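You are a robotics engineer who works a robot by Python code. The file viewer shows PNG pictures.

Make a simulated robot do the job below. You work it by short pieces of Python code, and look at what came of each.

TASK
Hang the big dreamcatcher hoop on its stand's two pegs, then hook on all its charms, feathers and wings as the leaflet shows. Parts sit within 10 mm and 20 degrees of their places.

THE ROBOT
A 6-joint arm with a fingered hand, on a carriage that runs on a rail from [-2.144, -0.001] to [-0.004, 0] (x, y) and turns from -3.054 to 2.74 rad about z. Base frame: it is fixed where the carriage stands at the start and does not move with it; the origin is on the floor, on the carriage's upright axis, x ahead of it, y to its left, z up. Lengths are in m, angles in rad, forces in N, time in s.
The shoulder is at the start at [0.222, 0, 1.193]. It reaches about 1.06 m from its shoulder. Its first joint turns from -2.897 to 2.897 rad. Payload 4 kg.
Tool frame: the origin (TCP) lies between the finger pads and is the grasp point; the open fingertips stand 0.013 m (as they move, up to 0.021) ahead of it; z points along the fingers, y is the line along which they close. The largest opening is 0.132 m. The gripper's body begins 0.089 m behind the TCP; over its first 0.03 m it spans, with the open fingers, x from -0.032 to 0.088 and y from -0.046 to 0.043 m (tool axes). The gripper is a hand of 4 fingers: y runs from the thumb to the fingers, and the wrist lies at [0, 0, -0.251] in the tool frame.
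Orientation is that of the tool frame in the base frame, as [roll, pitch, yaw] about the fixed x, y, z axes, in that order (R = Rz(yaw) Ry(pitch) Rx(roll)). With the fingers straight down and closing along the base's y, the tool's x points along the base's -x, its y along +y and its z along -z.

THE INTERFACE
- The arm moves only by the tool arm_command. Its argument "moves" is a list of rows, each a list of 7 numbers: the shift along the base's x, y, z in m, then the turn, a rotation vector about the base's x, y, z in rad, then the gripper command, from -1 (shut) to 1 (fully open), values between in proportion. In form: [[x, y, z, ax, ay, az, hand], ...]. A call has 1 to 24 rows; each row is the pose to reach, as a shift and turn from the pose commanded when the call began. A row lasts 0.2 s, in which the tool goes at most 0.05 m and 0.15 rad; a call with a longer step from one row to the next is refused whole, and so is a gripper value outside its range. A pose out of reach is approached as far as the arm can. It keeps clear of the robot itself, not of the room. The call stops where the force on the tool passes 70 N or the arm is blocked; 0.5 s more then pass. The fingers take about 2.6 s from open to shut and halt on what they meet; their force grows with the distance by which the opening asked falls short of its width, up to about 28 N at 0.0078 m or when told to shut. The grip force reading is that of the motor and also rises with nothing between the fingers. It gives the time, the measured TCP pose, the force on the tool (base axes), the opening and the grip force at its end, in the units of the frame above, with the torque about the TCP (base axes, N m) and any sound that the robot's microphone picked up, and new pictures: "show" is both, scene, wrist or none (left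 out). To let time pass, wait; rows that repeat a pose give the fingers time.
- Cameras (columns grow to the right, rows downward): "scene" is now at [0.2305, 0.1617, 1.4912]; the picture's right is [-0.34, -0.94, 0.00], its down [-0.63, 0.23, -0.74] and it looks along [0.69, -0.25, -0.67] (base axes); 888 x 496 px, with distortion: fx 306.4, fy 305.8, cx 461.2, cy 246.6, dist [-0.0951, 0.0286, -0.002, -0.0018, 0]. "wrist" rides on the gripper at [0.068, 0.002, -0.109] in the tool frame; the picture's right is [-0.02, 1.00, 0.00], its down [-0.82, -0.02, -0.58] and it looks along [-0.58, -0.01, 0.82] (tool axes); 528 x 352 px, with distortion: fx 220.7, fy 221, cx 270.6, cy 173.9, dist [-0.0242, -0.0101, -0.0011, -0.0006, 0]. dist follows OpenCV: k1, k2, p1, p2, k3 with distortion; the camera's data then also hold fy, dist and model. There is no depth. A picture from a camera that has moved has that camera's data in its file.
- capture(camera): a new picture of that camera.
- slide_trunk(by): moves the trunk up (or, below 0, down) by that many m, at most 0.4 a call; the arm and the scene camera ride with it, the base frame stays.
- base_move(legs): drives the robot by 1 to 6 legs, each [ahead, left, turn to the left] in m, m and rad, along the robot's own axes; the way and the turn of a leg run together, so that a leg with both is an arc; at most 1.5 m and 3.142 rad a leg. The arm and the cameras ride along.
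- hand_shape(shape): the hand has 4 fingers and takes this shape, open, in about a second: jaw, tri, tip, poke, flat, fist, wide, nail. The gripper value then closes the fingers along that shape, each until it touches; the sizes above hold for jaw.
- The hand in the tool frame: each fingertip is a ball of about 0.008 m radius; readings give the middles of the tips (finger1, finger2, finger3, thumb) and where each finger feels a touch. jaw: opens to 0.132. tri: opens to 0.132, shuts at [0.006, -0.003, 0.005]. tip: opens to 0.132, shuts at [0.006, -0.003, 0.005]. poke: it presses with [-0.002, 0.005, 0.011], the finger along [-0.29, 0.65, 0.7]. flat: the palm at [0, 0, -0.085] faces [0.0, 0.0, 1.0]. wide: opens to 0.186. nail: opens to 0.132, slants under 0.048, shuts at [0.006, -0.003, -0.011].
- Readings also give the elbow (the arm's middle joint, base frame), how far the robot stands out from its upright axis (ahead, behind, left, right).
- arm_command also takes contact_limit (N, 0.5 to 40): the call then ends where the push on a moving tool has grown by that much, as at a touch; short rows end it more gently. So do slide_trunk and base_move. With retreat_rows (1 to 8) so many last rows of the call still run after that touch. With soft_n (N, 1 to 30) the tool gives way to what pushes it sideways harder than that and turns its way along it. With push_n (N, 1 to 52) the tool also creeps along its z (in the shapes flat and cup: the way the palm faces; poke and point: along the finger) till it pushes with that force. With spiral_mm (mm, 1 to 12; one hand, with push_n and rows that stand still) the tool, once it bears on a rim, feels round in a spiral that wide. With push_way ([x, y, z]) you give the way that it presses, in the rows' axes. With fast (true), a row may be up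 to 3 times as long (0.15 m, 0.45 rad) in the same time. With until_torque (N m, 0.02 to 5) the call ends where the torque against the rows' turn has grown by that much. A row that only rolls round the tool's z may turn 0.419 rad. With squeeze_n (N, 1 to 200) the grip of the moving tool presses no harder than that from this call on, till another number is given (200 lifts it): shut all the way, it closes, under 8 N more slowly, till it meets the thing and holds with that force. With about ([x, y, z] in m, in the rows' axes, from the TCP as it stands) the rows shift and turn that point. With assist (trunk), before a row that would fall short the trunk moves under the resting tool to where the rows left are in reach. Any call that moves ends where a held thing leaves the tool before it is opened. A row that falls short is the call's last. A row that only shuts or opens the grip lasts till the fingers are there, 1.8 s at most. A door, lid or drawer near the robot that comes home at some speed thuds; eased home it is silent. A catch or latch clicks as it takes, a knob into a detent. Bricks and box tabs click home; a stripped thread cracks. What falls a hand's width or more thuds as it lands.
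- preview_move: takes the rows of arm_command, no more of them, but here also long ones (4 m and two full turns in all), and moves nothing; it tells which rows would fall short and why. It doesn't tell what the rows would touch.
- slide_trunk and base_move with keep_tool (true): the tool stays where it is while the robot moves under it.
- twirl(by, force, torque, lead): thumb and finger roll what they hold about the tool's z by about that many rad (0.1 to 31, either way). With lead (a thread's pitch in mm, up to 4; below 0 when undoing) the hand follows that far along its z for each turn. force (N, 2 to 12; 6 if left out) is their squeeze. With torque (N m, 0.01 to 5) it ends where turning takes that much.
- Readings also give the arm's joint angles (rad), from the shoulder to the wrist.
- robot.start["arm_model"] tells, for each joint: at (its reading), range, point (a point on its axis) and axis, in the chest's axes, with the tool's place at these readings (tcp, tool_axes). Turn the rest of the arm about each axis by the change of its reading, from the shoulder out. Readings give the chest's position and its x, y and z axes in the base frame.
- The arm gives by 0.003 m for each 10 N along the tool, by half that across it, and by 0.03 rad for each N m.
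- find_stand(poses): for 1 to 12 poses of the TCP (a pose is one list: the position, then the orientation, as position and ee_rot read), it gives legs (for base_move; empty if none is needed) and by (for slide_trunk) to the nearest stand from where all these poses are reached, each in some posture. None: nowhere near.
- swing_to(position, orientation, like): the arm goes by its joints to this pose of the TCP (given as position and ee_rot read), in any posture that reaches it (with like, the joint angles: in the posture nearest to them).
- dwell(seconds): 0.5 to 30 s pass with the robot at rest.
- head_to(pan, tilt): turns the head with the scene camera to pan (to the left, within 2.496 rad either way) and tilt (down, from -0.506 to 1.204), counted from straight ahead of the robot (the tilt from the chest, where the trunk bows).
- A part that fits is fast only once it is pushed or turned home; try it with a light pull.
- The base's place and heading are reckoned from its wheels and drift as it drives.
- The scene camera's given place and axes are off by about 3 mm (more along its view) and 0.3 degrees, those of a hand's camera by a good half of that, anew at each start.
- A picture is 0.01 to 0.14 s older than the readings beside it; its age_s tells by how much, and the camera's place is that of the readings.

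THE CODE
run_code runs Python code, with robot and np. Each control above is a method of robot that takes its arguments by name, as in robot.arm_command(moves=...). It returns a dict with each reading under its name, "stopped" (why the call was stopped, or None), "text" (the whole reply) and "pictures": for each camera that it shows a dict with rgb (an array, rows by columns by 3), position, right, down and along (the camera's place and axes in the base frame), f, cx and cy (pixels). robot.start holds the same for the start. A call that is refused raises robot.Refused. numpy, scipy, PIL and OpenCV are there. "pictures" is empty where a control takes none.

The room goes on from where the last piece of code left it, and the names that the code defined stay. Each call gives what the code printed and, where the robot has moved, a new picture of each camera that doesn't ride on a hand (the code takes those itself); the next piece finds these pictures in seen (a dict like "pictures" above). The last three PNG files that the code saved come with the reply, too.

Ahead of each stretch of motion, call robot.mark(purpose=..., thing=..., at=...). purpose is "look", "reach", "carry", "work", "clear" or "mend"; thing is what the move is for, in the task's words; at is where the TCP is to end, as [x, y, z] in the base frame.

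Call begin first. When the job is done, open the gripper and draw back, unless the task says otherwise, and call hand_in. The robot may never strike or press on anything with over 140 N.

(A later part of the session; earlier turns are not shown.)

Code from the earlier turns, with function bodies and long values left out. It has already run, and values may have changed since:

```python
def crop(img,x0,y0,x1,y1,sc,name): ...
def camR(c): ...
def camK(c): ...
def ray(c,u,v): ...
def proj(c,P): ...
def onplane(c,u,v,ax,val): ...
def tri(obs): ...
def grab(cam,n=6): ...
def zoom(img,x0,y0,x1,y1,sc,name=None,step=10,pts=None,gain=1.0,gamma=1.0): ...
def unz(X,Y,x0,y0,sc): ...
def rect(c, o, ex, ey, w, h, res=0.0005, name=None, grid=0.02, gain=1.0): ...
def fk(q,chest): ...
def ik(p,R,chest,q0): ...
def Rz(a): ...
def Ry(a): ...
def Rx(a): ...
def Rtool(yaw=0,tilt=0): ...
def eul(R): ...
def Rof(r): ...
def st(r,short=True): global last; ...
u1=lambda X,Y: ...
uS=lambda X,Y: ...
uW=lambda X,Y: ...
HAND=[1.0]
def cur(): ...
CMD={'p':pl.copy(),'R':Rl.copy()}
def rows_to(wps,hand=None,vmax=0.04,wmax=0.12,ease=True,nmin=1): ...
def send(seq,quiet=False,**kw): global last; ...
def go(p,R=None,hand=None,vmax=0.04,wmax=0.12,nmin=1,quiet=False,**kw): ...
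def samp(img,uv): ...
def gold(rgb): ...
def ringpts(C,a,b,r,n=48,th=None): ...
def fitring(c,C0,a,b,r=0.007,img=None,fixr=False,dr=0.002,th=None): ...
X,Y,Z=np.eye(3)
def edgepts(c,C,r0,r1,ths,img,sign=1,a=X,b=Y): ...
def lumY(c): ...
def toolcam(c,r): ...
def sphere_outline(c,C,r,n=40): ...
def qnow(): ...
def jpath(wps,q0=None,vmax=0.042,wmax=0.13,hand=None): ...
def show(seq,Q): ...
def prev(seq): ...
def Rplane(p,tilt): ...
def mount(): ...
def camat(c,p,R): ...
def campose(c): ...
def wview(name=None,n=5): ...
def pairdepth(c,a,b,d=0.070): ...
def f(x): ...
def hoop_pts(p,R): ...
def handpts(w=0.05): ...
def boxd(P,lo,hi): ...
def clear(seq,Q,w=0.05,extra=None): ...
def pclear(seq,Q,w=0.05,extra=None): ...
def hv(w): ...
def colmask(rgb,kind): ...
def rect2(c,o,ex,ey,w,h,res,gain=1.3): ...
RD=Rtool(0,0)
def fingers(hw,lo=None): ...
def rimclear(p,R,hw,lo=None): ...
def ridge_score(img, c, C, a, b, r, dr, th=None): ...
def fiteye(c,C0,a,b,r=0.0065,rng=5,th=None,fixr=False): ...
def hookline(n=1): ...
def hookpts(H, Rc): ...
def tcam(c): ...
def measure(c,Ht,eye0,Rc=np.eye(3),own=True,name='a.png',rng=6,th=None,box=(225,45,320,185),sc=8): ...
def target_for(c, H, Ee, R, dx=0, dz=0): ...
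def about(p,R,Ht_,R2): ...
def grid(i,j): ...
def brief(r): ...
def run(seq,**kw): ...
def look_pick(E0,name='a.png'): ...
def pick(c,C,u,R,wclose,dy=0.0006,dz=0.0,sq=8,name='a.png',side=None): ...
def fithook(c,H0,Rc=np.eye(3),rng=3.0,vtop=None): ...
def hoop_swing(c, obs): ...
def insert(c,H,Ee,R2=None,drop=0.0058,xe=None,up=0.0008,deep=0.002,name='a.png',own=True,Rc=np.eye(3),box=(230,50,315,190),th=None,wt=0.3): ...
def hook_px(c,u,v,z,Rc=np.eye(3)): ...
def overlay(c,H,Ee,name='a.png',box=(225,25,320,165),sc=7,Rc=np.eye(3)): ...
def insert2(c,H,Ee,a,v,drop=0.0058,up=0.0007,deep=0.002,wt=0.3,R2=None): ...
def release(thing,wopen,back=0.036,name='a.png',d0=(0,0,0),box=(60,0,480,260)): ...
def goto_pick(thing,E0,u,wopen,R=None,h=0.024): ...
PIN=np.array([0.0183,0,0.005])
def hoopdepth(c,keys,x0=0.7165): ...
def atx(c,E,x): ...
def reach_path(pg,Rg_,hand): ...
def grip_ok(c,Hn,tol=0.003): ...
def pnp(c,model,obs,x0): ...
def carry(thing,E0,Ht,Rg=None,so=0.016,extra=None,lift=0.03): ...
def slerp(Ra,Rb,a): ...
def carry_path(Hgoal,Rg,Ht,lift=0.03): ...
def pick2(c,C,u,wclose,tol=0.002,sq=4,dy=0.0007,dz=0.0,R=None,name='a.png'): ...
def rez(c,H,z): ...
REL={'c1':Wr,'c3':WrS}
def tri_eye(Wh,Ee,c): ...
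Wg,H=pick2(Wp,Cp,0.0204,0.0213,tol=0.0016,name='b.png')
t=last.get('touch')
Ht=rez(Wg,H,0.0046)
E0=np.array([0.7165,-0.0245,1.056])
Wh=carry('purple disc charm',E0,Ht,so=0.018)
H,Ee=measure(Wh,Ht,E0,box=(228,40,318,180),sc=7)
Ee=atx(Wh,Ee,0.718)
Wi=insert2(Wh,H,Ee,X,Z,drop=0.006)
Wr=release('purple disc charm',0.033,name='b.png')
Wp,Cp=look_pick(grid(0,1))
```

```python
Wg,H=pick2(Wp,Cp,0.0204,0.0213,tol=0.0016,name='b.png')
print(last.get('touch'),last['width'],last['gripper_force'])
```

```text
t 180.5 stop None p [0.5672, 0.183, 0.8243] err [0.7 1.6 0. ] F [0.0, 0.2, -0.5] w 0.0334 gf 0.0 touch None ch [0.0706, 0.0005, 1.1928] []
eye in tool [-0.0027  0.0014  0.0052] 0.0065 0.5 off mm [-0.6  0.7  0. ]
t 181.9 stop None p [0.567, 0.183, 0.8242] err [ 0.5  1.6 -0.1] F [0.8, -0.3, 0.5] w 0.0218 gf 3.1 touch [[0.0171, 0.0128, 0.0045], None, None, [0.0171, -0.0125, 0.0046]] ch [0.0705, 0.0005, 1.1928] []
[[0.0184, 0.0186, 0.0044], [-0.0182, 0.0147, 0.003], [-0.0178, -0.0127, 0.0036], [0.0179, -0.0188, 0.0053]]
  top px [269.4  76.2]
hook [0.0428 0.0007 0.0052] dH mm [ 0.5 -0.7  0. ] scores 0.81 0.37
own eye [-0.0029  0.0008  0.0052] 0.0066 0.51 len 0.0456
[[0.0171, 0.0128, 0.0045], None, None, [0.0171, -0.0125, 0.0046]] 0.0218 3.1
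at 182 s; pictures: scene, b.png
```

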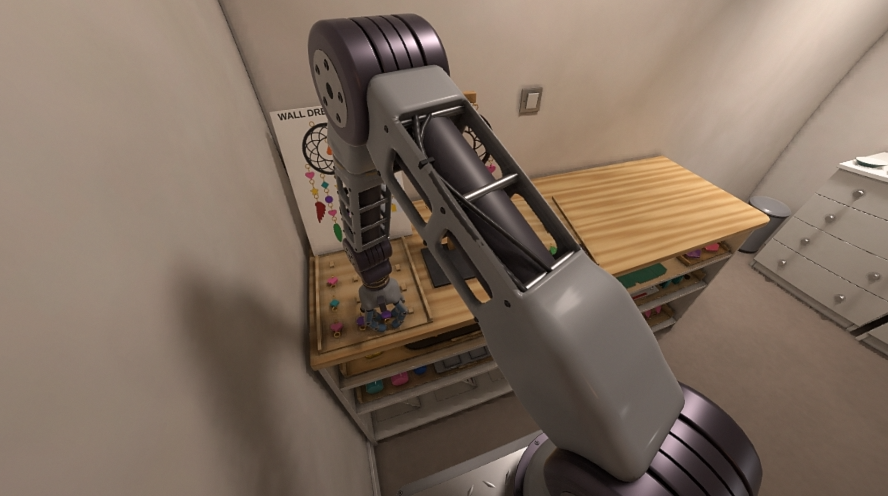

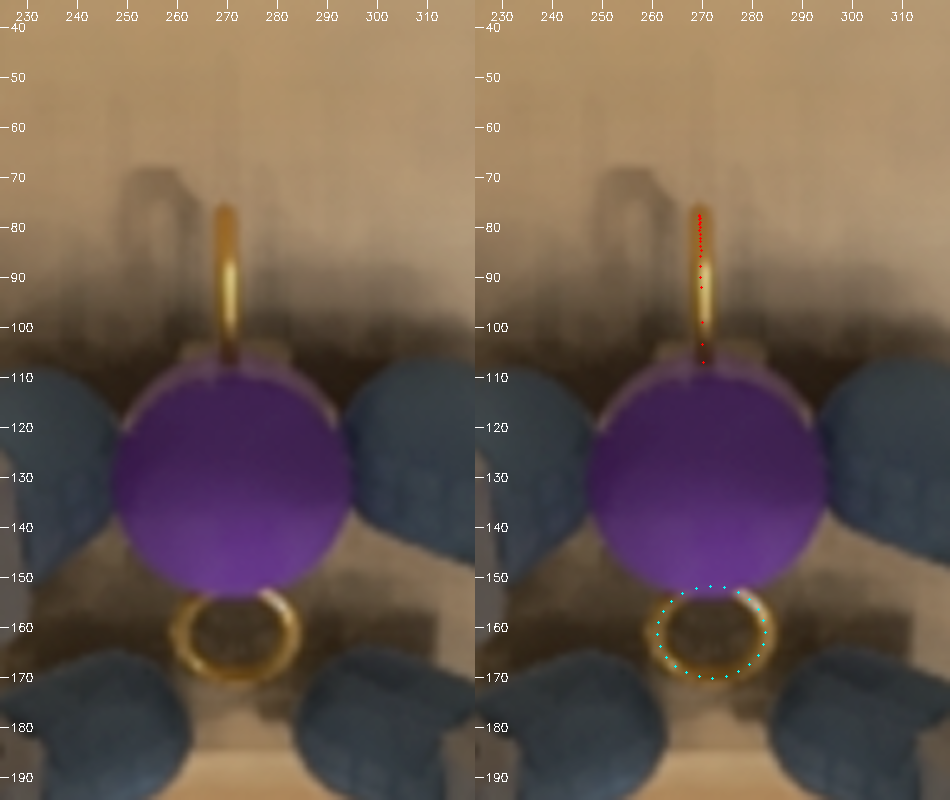

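```python
assert last['touch'][0] and last['touch'][3]
Ht=rez(Wg,H,0.0046);E0=np.array([0.7175,-0.112,1.056])
Wh=carry('disc charm',E0,Ht,so=0.018)
H,Ee=measure(Wh,Ht,E0,box=(228,40,318,180),sc=7)
P=tri_eye(Wh,Ee,REL['c2'])
```

```text
18 every row is in reach fi dream [142, 139, 132, 128, 127, 124, 109, 92, 73, 65, 64, 63, 52, 35, 12, 0]
t 185.9 stop None p [0.6963, -0.1131, 1.0135] err [ 1.4 -1.8  0.4] F [-0.1, 0.0, 0.4] w 0.0221 gf 1.8 touch [[0.0168, 0.0124, 0.0069], None, None, [0.0171, -0.0129, 0.0041]] ch [0.0705, 0.0005, 1.1928] []
[[0.0176, 0.0183, 0.0062], [-0.0178, 0.0171, 0.0034], [-0.0177, -0.0149, 0.0042], [0.0179, -0.0188, 0.0053]]
pose-cmd [ 1.1 -1.7 -0.5] [ 1.4 -1.8  0.4]
  top px [269.2  76.8]
hook [0.0426 0.0006 0.0046] dH mm [-0.3 -0.1  0. ] scores 0.63 0.27
own eye [-0.0026  0.0007  0.0046] 0.0065 0.23 len 0.0452
target eye [ 0.7175 -0.1109  1.0557] 0.0066 0.64 shift mm [ 0.   1.1 -0.3]
eye-hook mm [16.7  2.5  0. ]
tri [ 0.7171 -0.1109  1.056 ] [array([-0.04, -0.36]), array([-0.04,  0.33])] 0.81
at 186 s; pictures: scene, a.png
```

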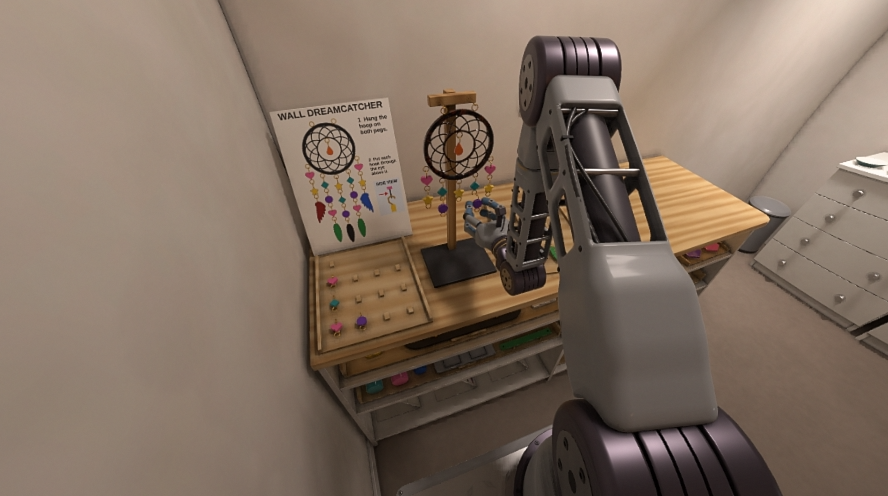

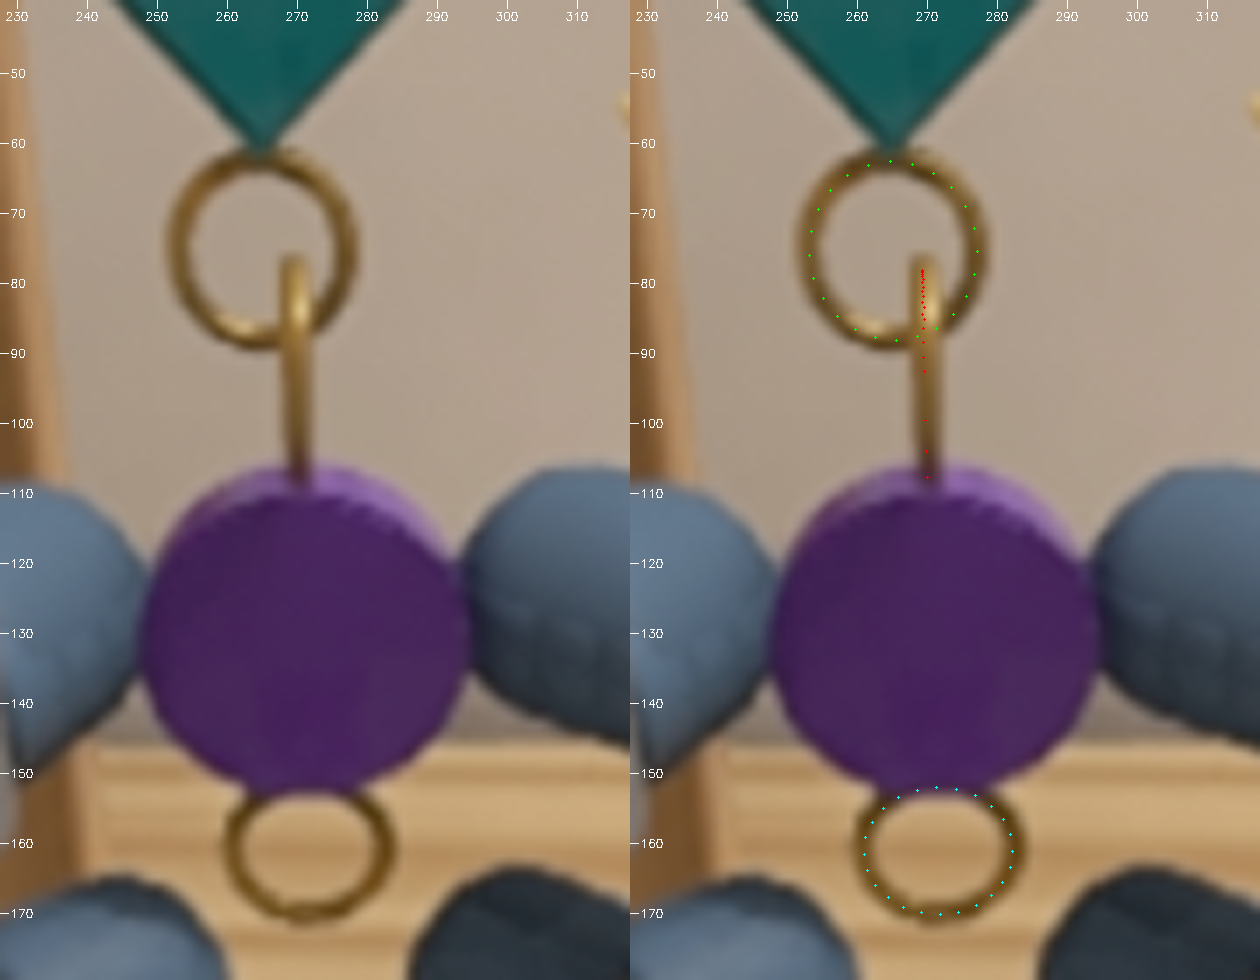

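```python
Ee=atx(Wh,Ee,0.7173)
Wi=insert2(Wh,H,Ee,X,Z,drop=0.006)
_=measure(Wi,H,Ee,box=(228,30,318,170),sc=7,rng=4)
```

```text
t 188.0 stop None p [0.7124, -0.1088, 1.007] err [-0.5  1.  -0.3] F [0.7, -0.4, -0.7] w 0.0199 gf 1.3 touch [[0.0172, 0.0124, 0.006], None, None, [0.0169, -0.0133, 0.0055]] ch [0.0705, 0.0005, 1.1929] []
  top px [269.2  77.7]
hook [0.0422 0.0006 0.0046] dH mm [-0.4  0.   0. ] scores 0.6 0.28
own eye [-0.0026  0.0007  0.0046] 0.0064 0.25 len 0.0448
target eye [ 0.7173 -0.1104  1.0556] 0.0066 0.82 shift mm [ 0.   0.5 -0.1]
eye-hook mm [ 0.4 -0.3  6.3]
at 188 s; pictures: scene, a.png
```

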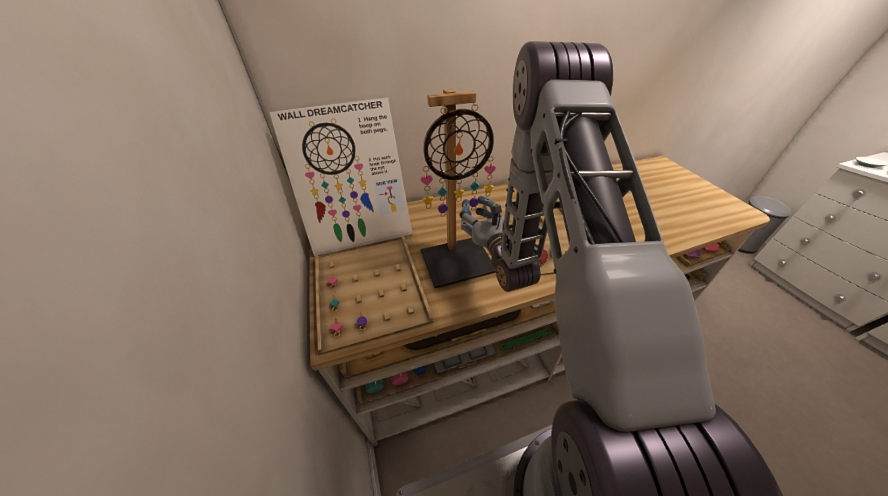

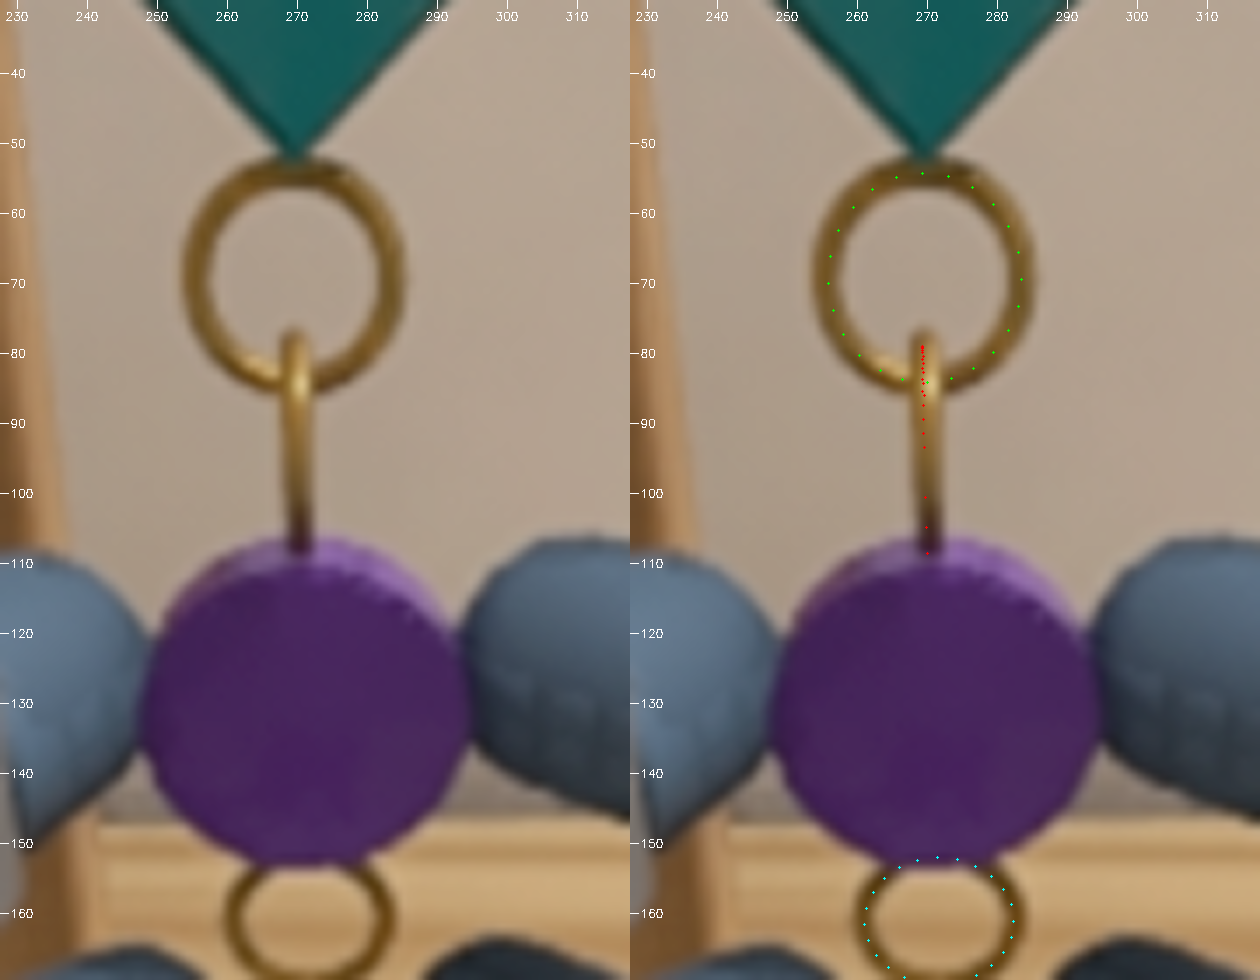

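```python
Wr=release('disc charm',0.033,name='b.png');REL['c4']=Wr
print(last.get('touch'))
```

```text
t 190.5 stop None p [0.6764, -0.1094, 1.0081] err [-0.5  0.4  0.8] F [-0.2, 0.3, -0.1] w 0.032 gf 0.1 touch None ch [0.0705, 0.0005, 1.1928] []
None
at 190 s; pictures: scene, b.png
```

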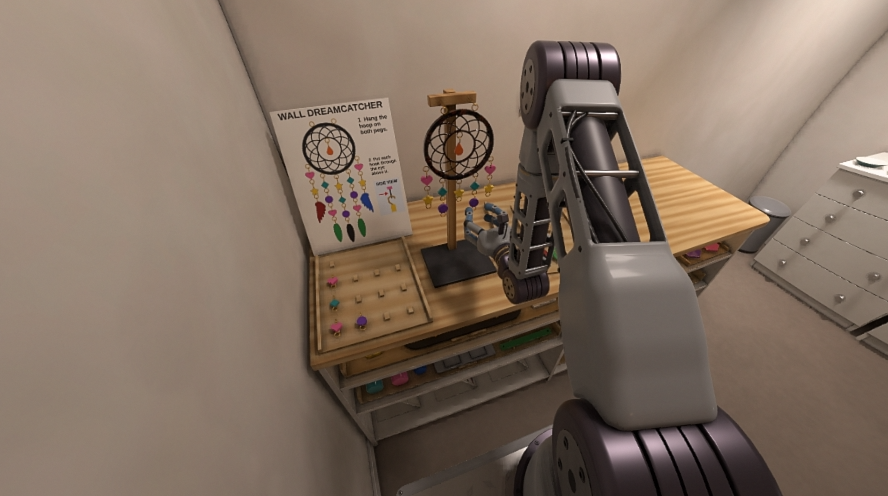

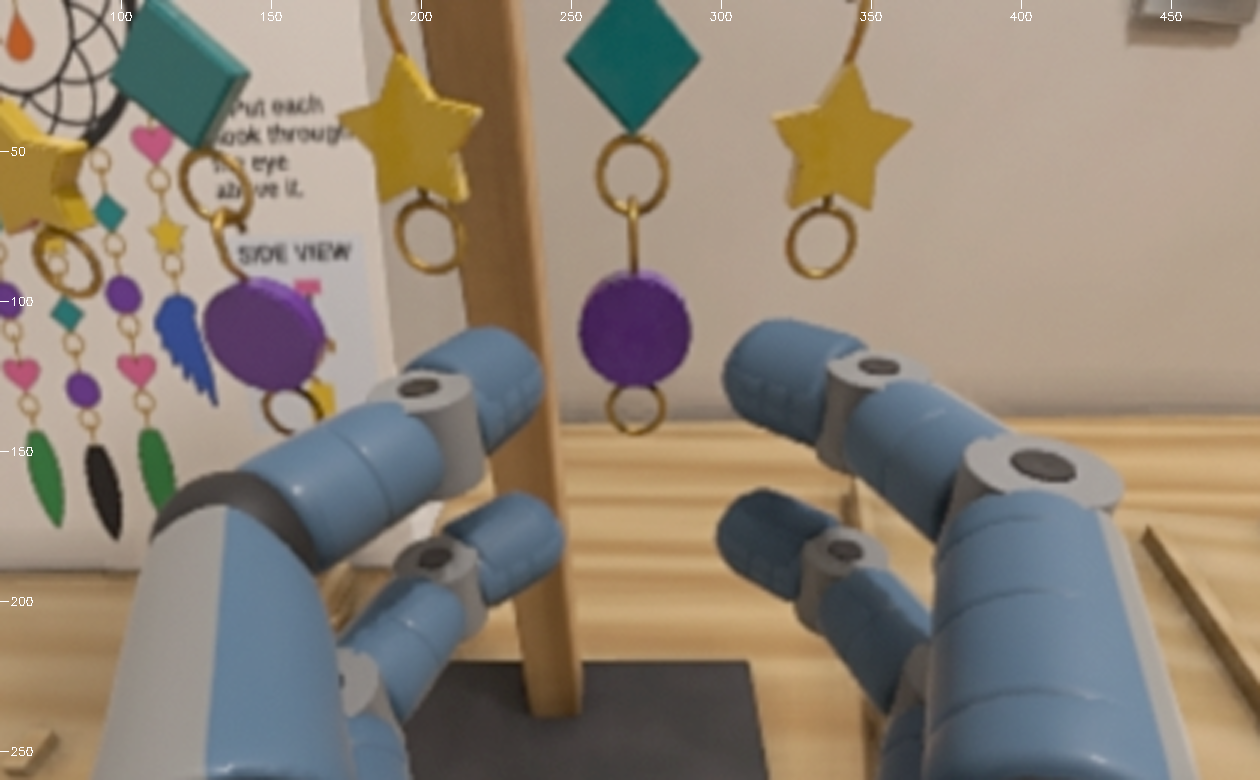

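```python
goto_pick('diamond charm',grid(1,3),0.0203,0.033)
Wp,Cp=look_pick(grid(1,3))
```

```text
16 every row is in reach fi {'dream': 17, 'wall': 22, 'table': 8}
t 194.0 stop None p [0.6493, 0.3093, 0.8492] err [-0.5 -0.3  0.7] F [0.0, -0.1, 1.0] w 0.032 gf 0.0 touch None ch [0.0705, 0.0004, 1.1929] []
eye [0.6471 0.3096 0.8195] 0.0065 0.54 shift [-0.7  0.   0. ] pose-cmd [ 0.1 -0.1  0.6]
at 194 s; pictures: scene, a.png
```

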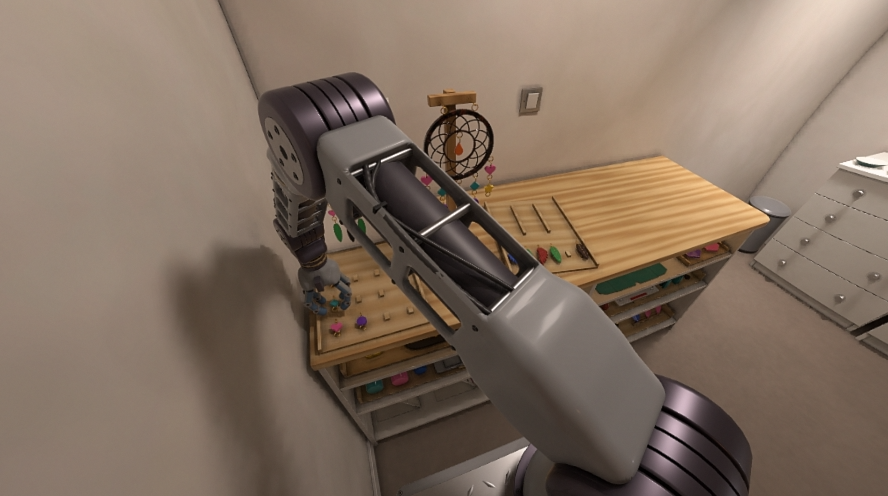

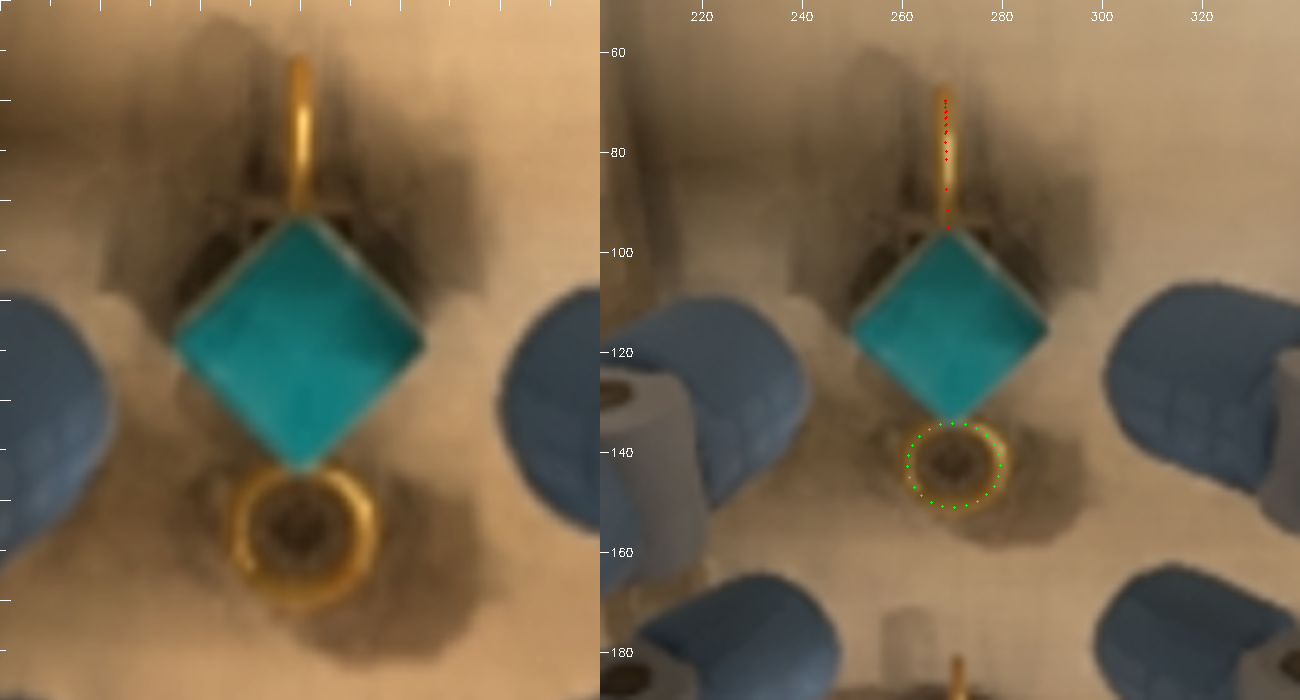

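```python
def descend(c,C,u,dy=0.0007,dz=0.0,R=None,name='a.png'):
    R=RD if R is None else R
    pin=C+u*R[:,0]-dy*R[:,1]+[0,0,dz]
    p1=pin-R@PIN-0.3*(c['p']-c['p_cmd'])
    seq=rows_to([(p1,R)],vmax=0.011);seq=seq[:-1]+[(p1+[0,0,0.0015],R,HAND[0]),(p1,R,HAND[0])]
    run(seq)
    e_t=np.array([PIN[0]-u,dy,0.0052+dz])
    c2=wview(None,6);Ce,re,se=fiteye(tcam(c2),e_t,X,Y,rng=4);d=Ce-e_t;print('eye in tool',Ce,round(re,4),round(se,2),'off mm',(d*1e3).round(1))
    T=tcam(c2);ft=np.array(last['fingertips'])
    pts=[(*q,(255,0,0)) for q in proj(T,np.array([[ft[0][0],s,0.005] for s in np.linspace(-0.02,0.02,21)]))]
    zoom(c2['rgb'],215,60,325,180,7,name,10,pts=pts,gamma=0.8)
    return c2,Ce
W2_,Ce=descend(Wp,Cp,0.0203,dy=0.0003)
```

```text
t 195.3 stop None p [0.65, 0.3089, 0.8237] err [ 0.9 -1.  -0.6] F [0.8, 0.4, 0.0] w 0.032 gf 0.1 touch None ch [0.0706, 0.0005, 1.1928] []
eye in tool [-0.0035  0.0005  0.0052] 0.0066 0.66 off mm [-1.5  0.2  0. ]
at 195 s; pictures: scene, a.png
```

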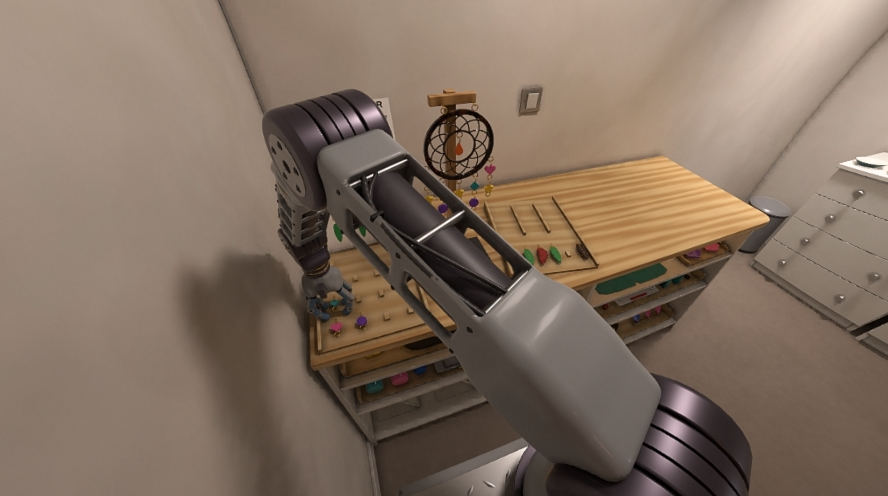

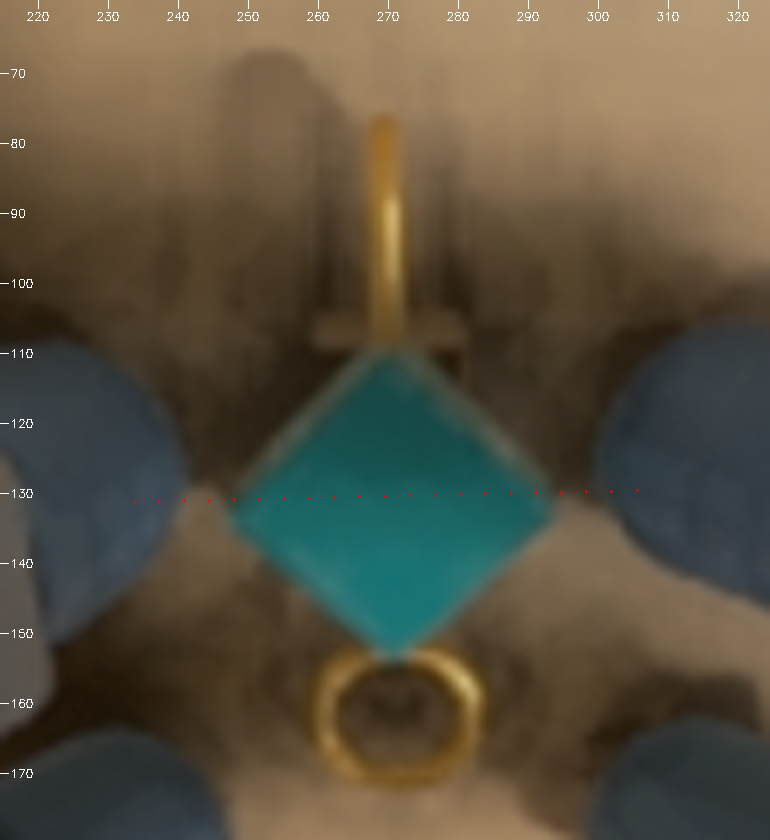

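```python
def finish(u,wclose,d,tol=0.0008,dy=0.0003,name='b.png',R=None,k=0.85):
    R=RD if R is None else R
    p1=CMD['p'].copy();e_t=np.array([PIN[0]-u,dy,0.0052])
    if abs(d)>tol:
        p1=p1+R@np.array([d*k,0,0]);run([(p1,R,HAND[0])]*2)
    c2=wview(None,6);Ce,re,se=fiteye(tcam(c2),e_t,X,Y,rng=4);d=Ce-e_t;print('eye in tool',Ce,round(re,4),round(se,2),'off mm',(d*1e3).round(1))
    if abs(d[0])>tol:
        zoom(c2['rgb'],215,60,325,180,7,name,10,gamma=0.8);return c2,None
    r=run([(p1,R,hv(wclose))]*3,squeeze_n=4);print(r['fingertips'])
    c3=wview(None,5)
    H,_=measure(c3,Ce+[0.045,0,0],None,name=name,box=(225,35,320,195),sc=5)
    return c3,H
Wg,H=finish(0.0203,0.0212,-0.0015)
```

```text
t 195.8 stop None p [0.6466, 0.3081, 0.8234] err [-1.2 -1.8 -0.9] F [0.1, 0.4, 0.6] w 0.032 gf 0.2 touch None ch [0.0705, 0.0004, 1.1929] []
eye in tool [-0.0011  0.0001  0.0052] 0.0066 0.66 off mm [ 0.9 -0.2  0. ]
at 196 s; pictures: scene, b.png
```

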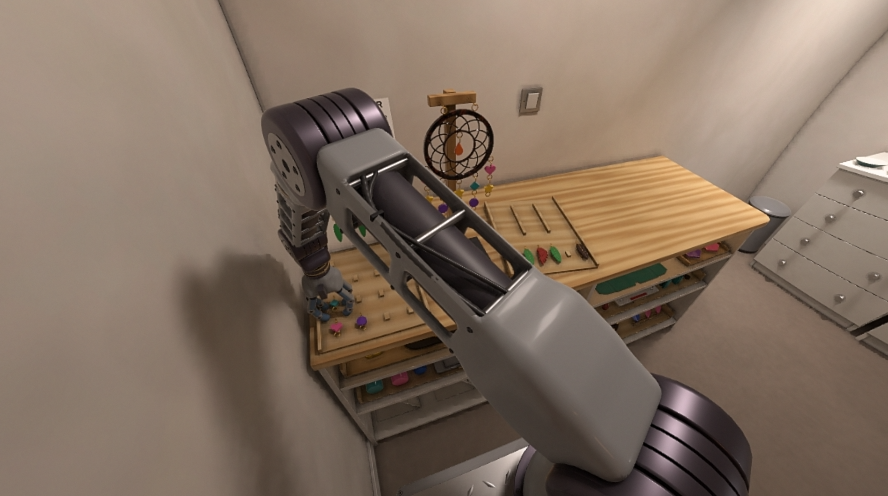

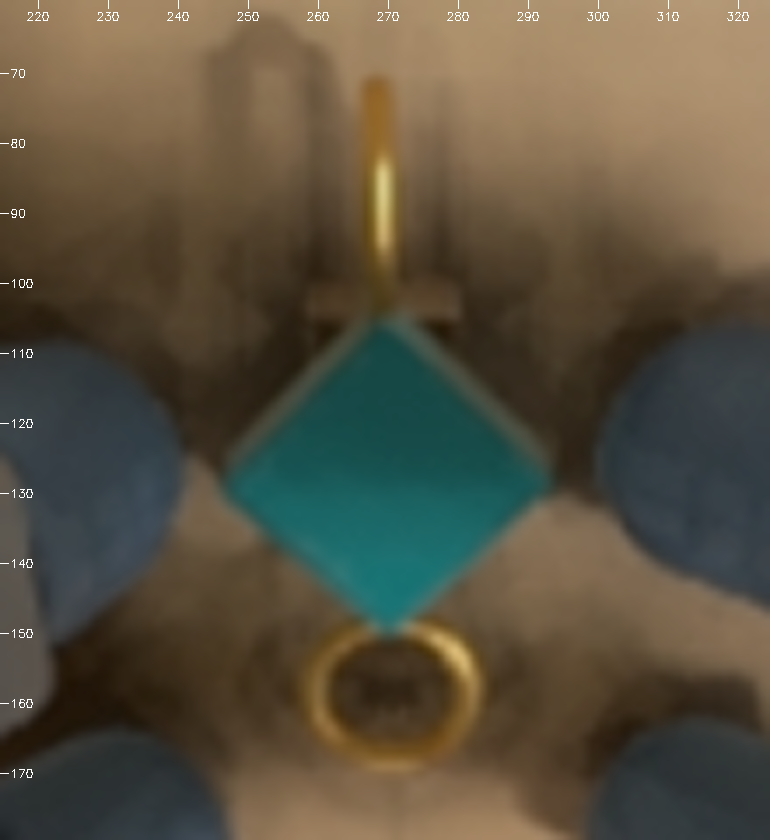

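```python
Wg,H=finish(0.0203,0.0212,0.0,tol=0.0012)
print(last.get('touch'))
```

```text
eye in tool [-0.0011  0.0001  0.0052] 0.0066 0.67 off mm [ 0.9 -0.2  0. ]
t 197.0 stop None p [0.6468, 0.3083, 0.8233] err [-1.  -1.6 -1. ] F [0.2, 0.8, -0.4] w 0.0235 gf 3.0 touch [[0.0191, 0.0124, 0.0052], None, None, [0.0197, -0.0131, 0.0052]] ch [0.0705, 0.0005, 1.1928] []
[[0.0192, 0.0187, 0.0048], [-0.0179, 0.0161, 0.0031], [-0.0177, -0.0147, 0.0031], [0.018, -0.0183, 0.0046]]
  top px [269.2  71.5]
hook [0.0449 0.0007 0.0052] dH mm [1.  0.6 0. ] scores 0.78 0.35
own eye [-0.0014  0.0005  0.0052] 0.0066 0.7 len 0.0463
[[0.0191, 0.0124, 0.0052], None, None, [0.0197, -0.0131, 0.0052]]
at 197 s; pictures: scene, b.png
```

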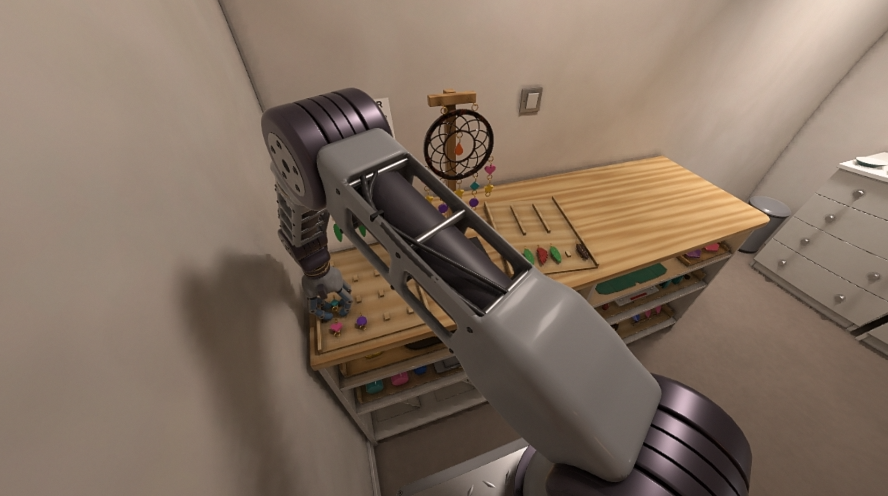

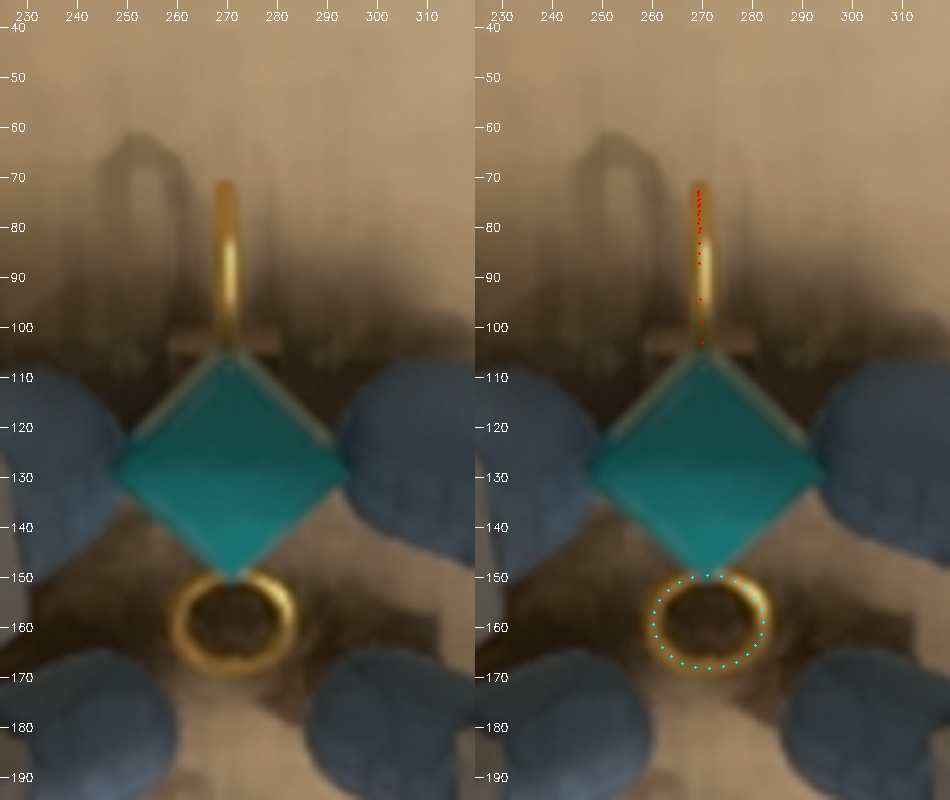

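```python
assert last['touch'][0] and last['touch'][3]
Ht=rez(Wg,H,0.0042);E0=np.array([0.717,-0.068,1.045])
Eo,ro,so_=fiteye(REL['c4'],E0,Y,Z,rng=5);Eo2,ro2,so2=fiteye(REL['c2'],E0,Y,Z,rng=5)
P,res=tri([(REL['c4'],*proj(REL['c4'],Eo)[0]),(REL['c2'],*proj(REL['c2'],Eo2)[0])]);print(P,res,so_,so2)
Wh=carry('diamond charm',E0,Ht,so=0.018)
H,Ee=measure(Wh,Ht,E0,box=(228,40,318,180),sc=7)
P=tri_eye(Wh,Ee,REL['c2']);P=tri_eye(Wh,Ee,REL['c4'])
```

```text
[ 0.7151 -0.0676  1.0455] [array([-0.04, -0.42]), array([-0.04,  0.43])] 0.5871405601501465 0.5277014970779419
19 every row is in reach fi dream [210, 205, 190, 175, 165, 148, 133, 119, 102, 82, 59, 43, 33, 31, 28, 11, 0]
t 201.2 stop None p [0.6948, -0.0679, 0.9991] err [ 0.  -0.6 -0.8] F [-0.3, -0.7, -0.2] w 0.0231 gf 3.1 touch [[0.0201, 0.0125, 0.0049], None, None, [0.02, -0.0125, 0.0049]] ch [0.0705, 0.0005, 1.1929] []
[[0.0192, 0.0187, 0.0048], [-0.0179, 0.0161, 0.0031], [-0.0177, -0.0147, 0.0031], [0.018, -0.0183, 0.0046]]
pose-cmd [-1.   0.4 -0. ] [ 0.  -0.6 -0.8]
  top px [268.5  70.5]
hook [0.0456 0.0004 0.0042] dH mm [ 0.5 -0.3  0. ] scores 0.46 0.15
own eye [-0.0002  0.0008  0.0042] 0.0066 0.36 len 0.0457
target eye [ 0.717  -0.0677  1.0447] 0.0064 0.41 shift mm [ 0.   0.3 -0.3]
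eye-hook mm [18.7 -0.3 -0.4]
tri [ 0.7159 -0.0678  1.0452] [array([ 0.08, -0.65]), array([-0.13,  0.56])] 0.53
tri [ 0.7146 -0.0678  1.0452] [array([-0.03, -0.21]), array([0.04, 0.18])] 0.59
at 201 s; pictures: scene, a.png
```

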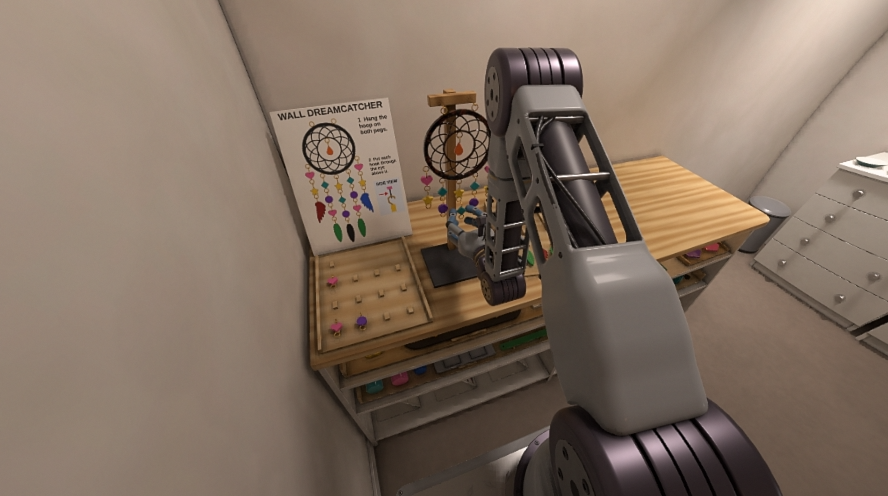

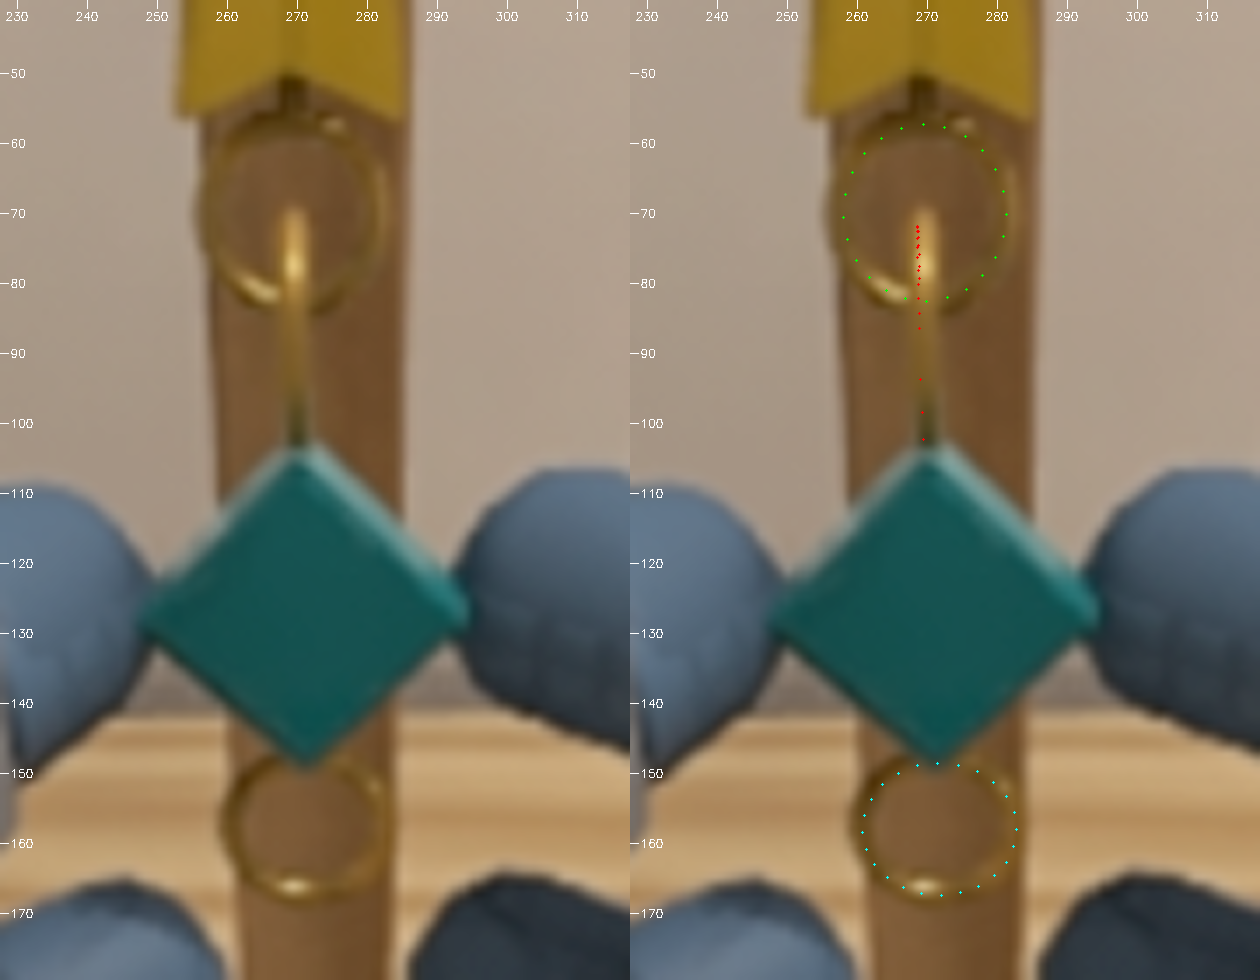

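```python
H=hook_px(Wh,269.6,69.6,0.0042);print(H)
Ee=atx(Wh,Ee,0.7157);print(Ee)
Wi=insert2(Wh,H,Ee,X,Z,drop=0.006)
_=measure(Wi,H,Ee,box=(228,25,318,165),sc=7,rng=4)
```

```text
[0.0456 0.0009 0.0042]
[ 0.7157 -0.0678  1.0449]
t 202.9 stop None p [0.7115, -0.0657, 0.9947] err [-0.8  1.1  1. ] F [0.1, -0.4, -0.3] w 0.0231 gf 2.8 touch [[0.0204, 0.0126, 0.0051], None, None, [0.0194, -0.0132, 0.0048]] ch [0.0706, 0.0005, 1.1928] []
  top px [268.6  70.6]
hook [0.0455 0.0004 0.0042] dH mm [-0.  -0.5  0. ] scores 0.38 0.12
own eye [-0.0003  0.0008  0.0042] 0.0067 0.34 len 0.0458
target eye [ 0.7157 -0.0664  1.0463] 0.0065 0.67 shift mm [0.  1.3 1.4]
eye-hook mm [ 0.1 -1.1  6.2]
at 203 s; pictures: scene, a.png
```

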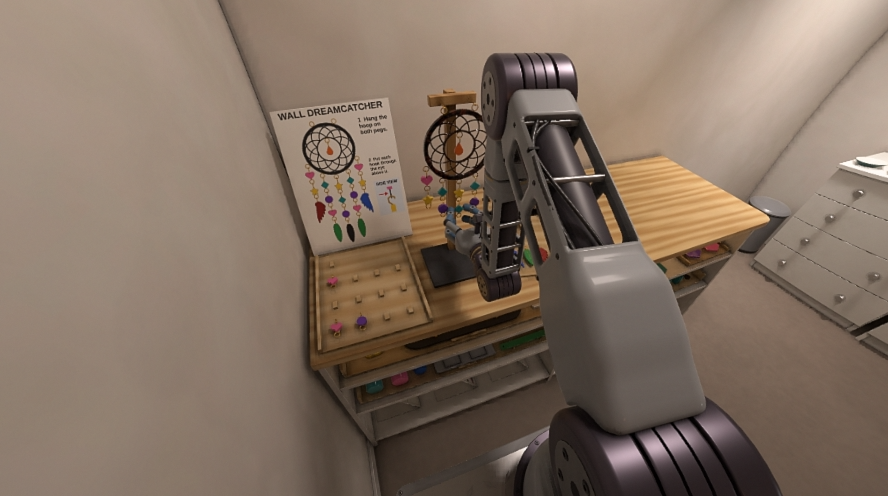

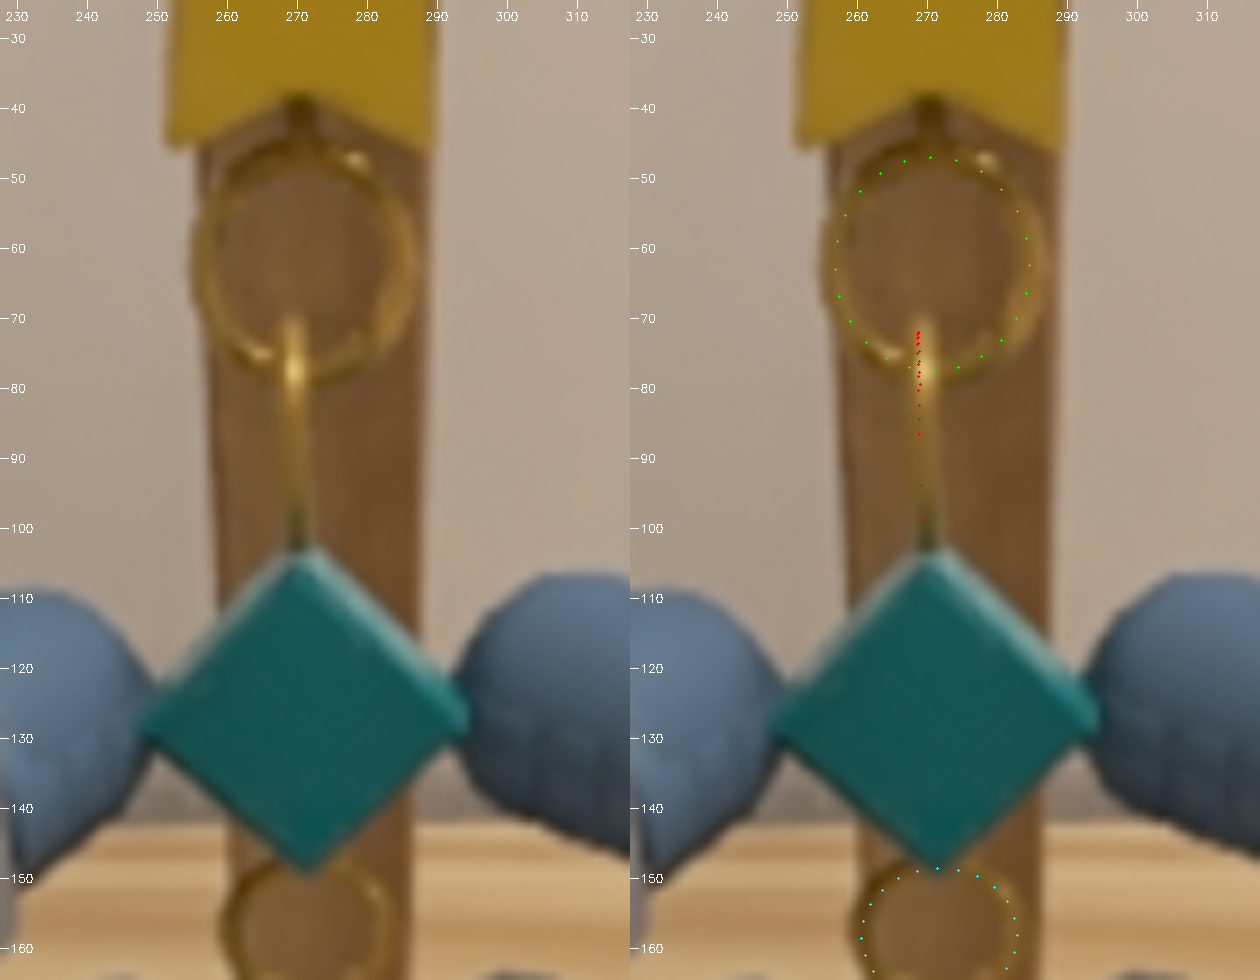

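```python
Wr=release('diamond charm',0.031,name='b.png',d0=(0,-0.7,0));REL['c3b']=Wr
print(last.get('touch'))
```

```text
t 205.3 stop None p [0.6761, -0.0674, 0.9931] err [-0.2  0.1 -0.6] F [0.4, -0.4, -0.4] w 0.0311 gf 0.0 touch None ch [0.0706, 0.0005, 1.1928] []
None
at 205 s; pictures: scene, b.png
```

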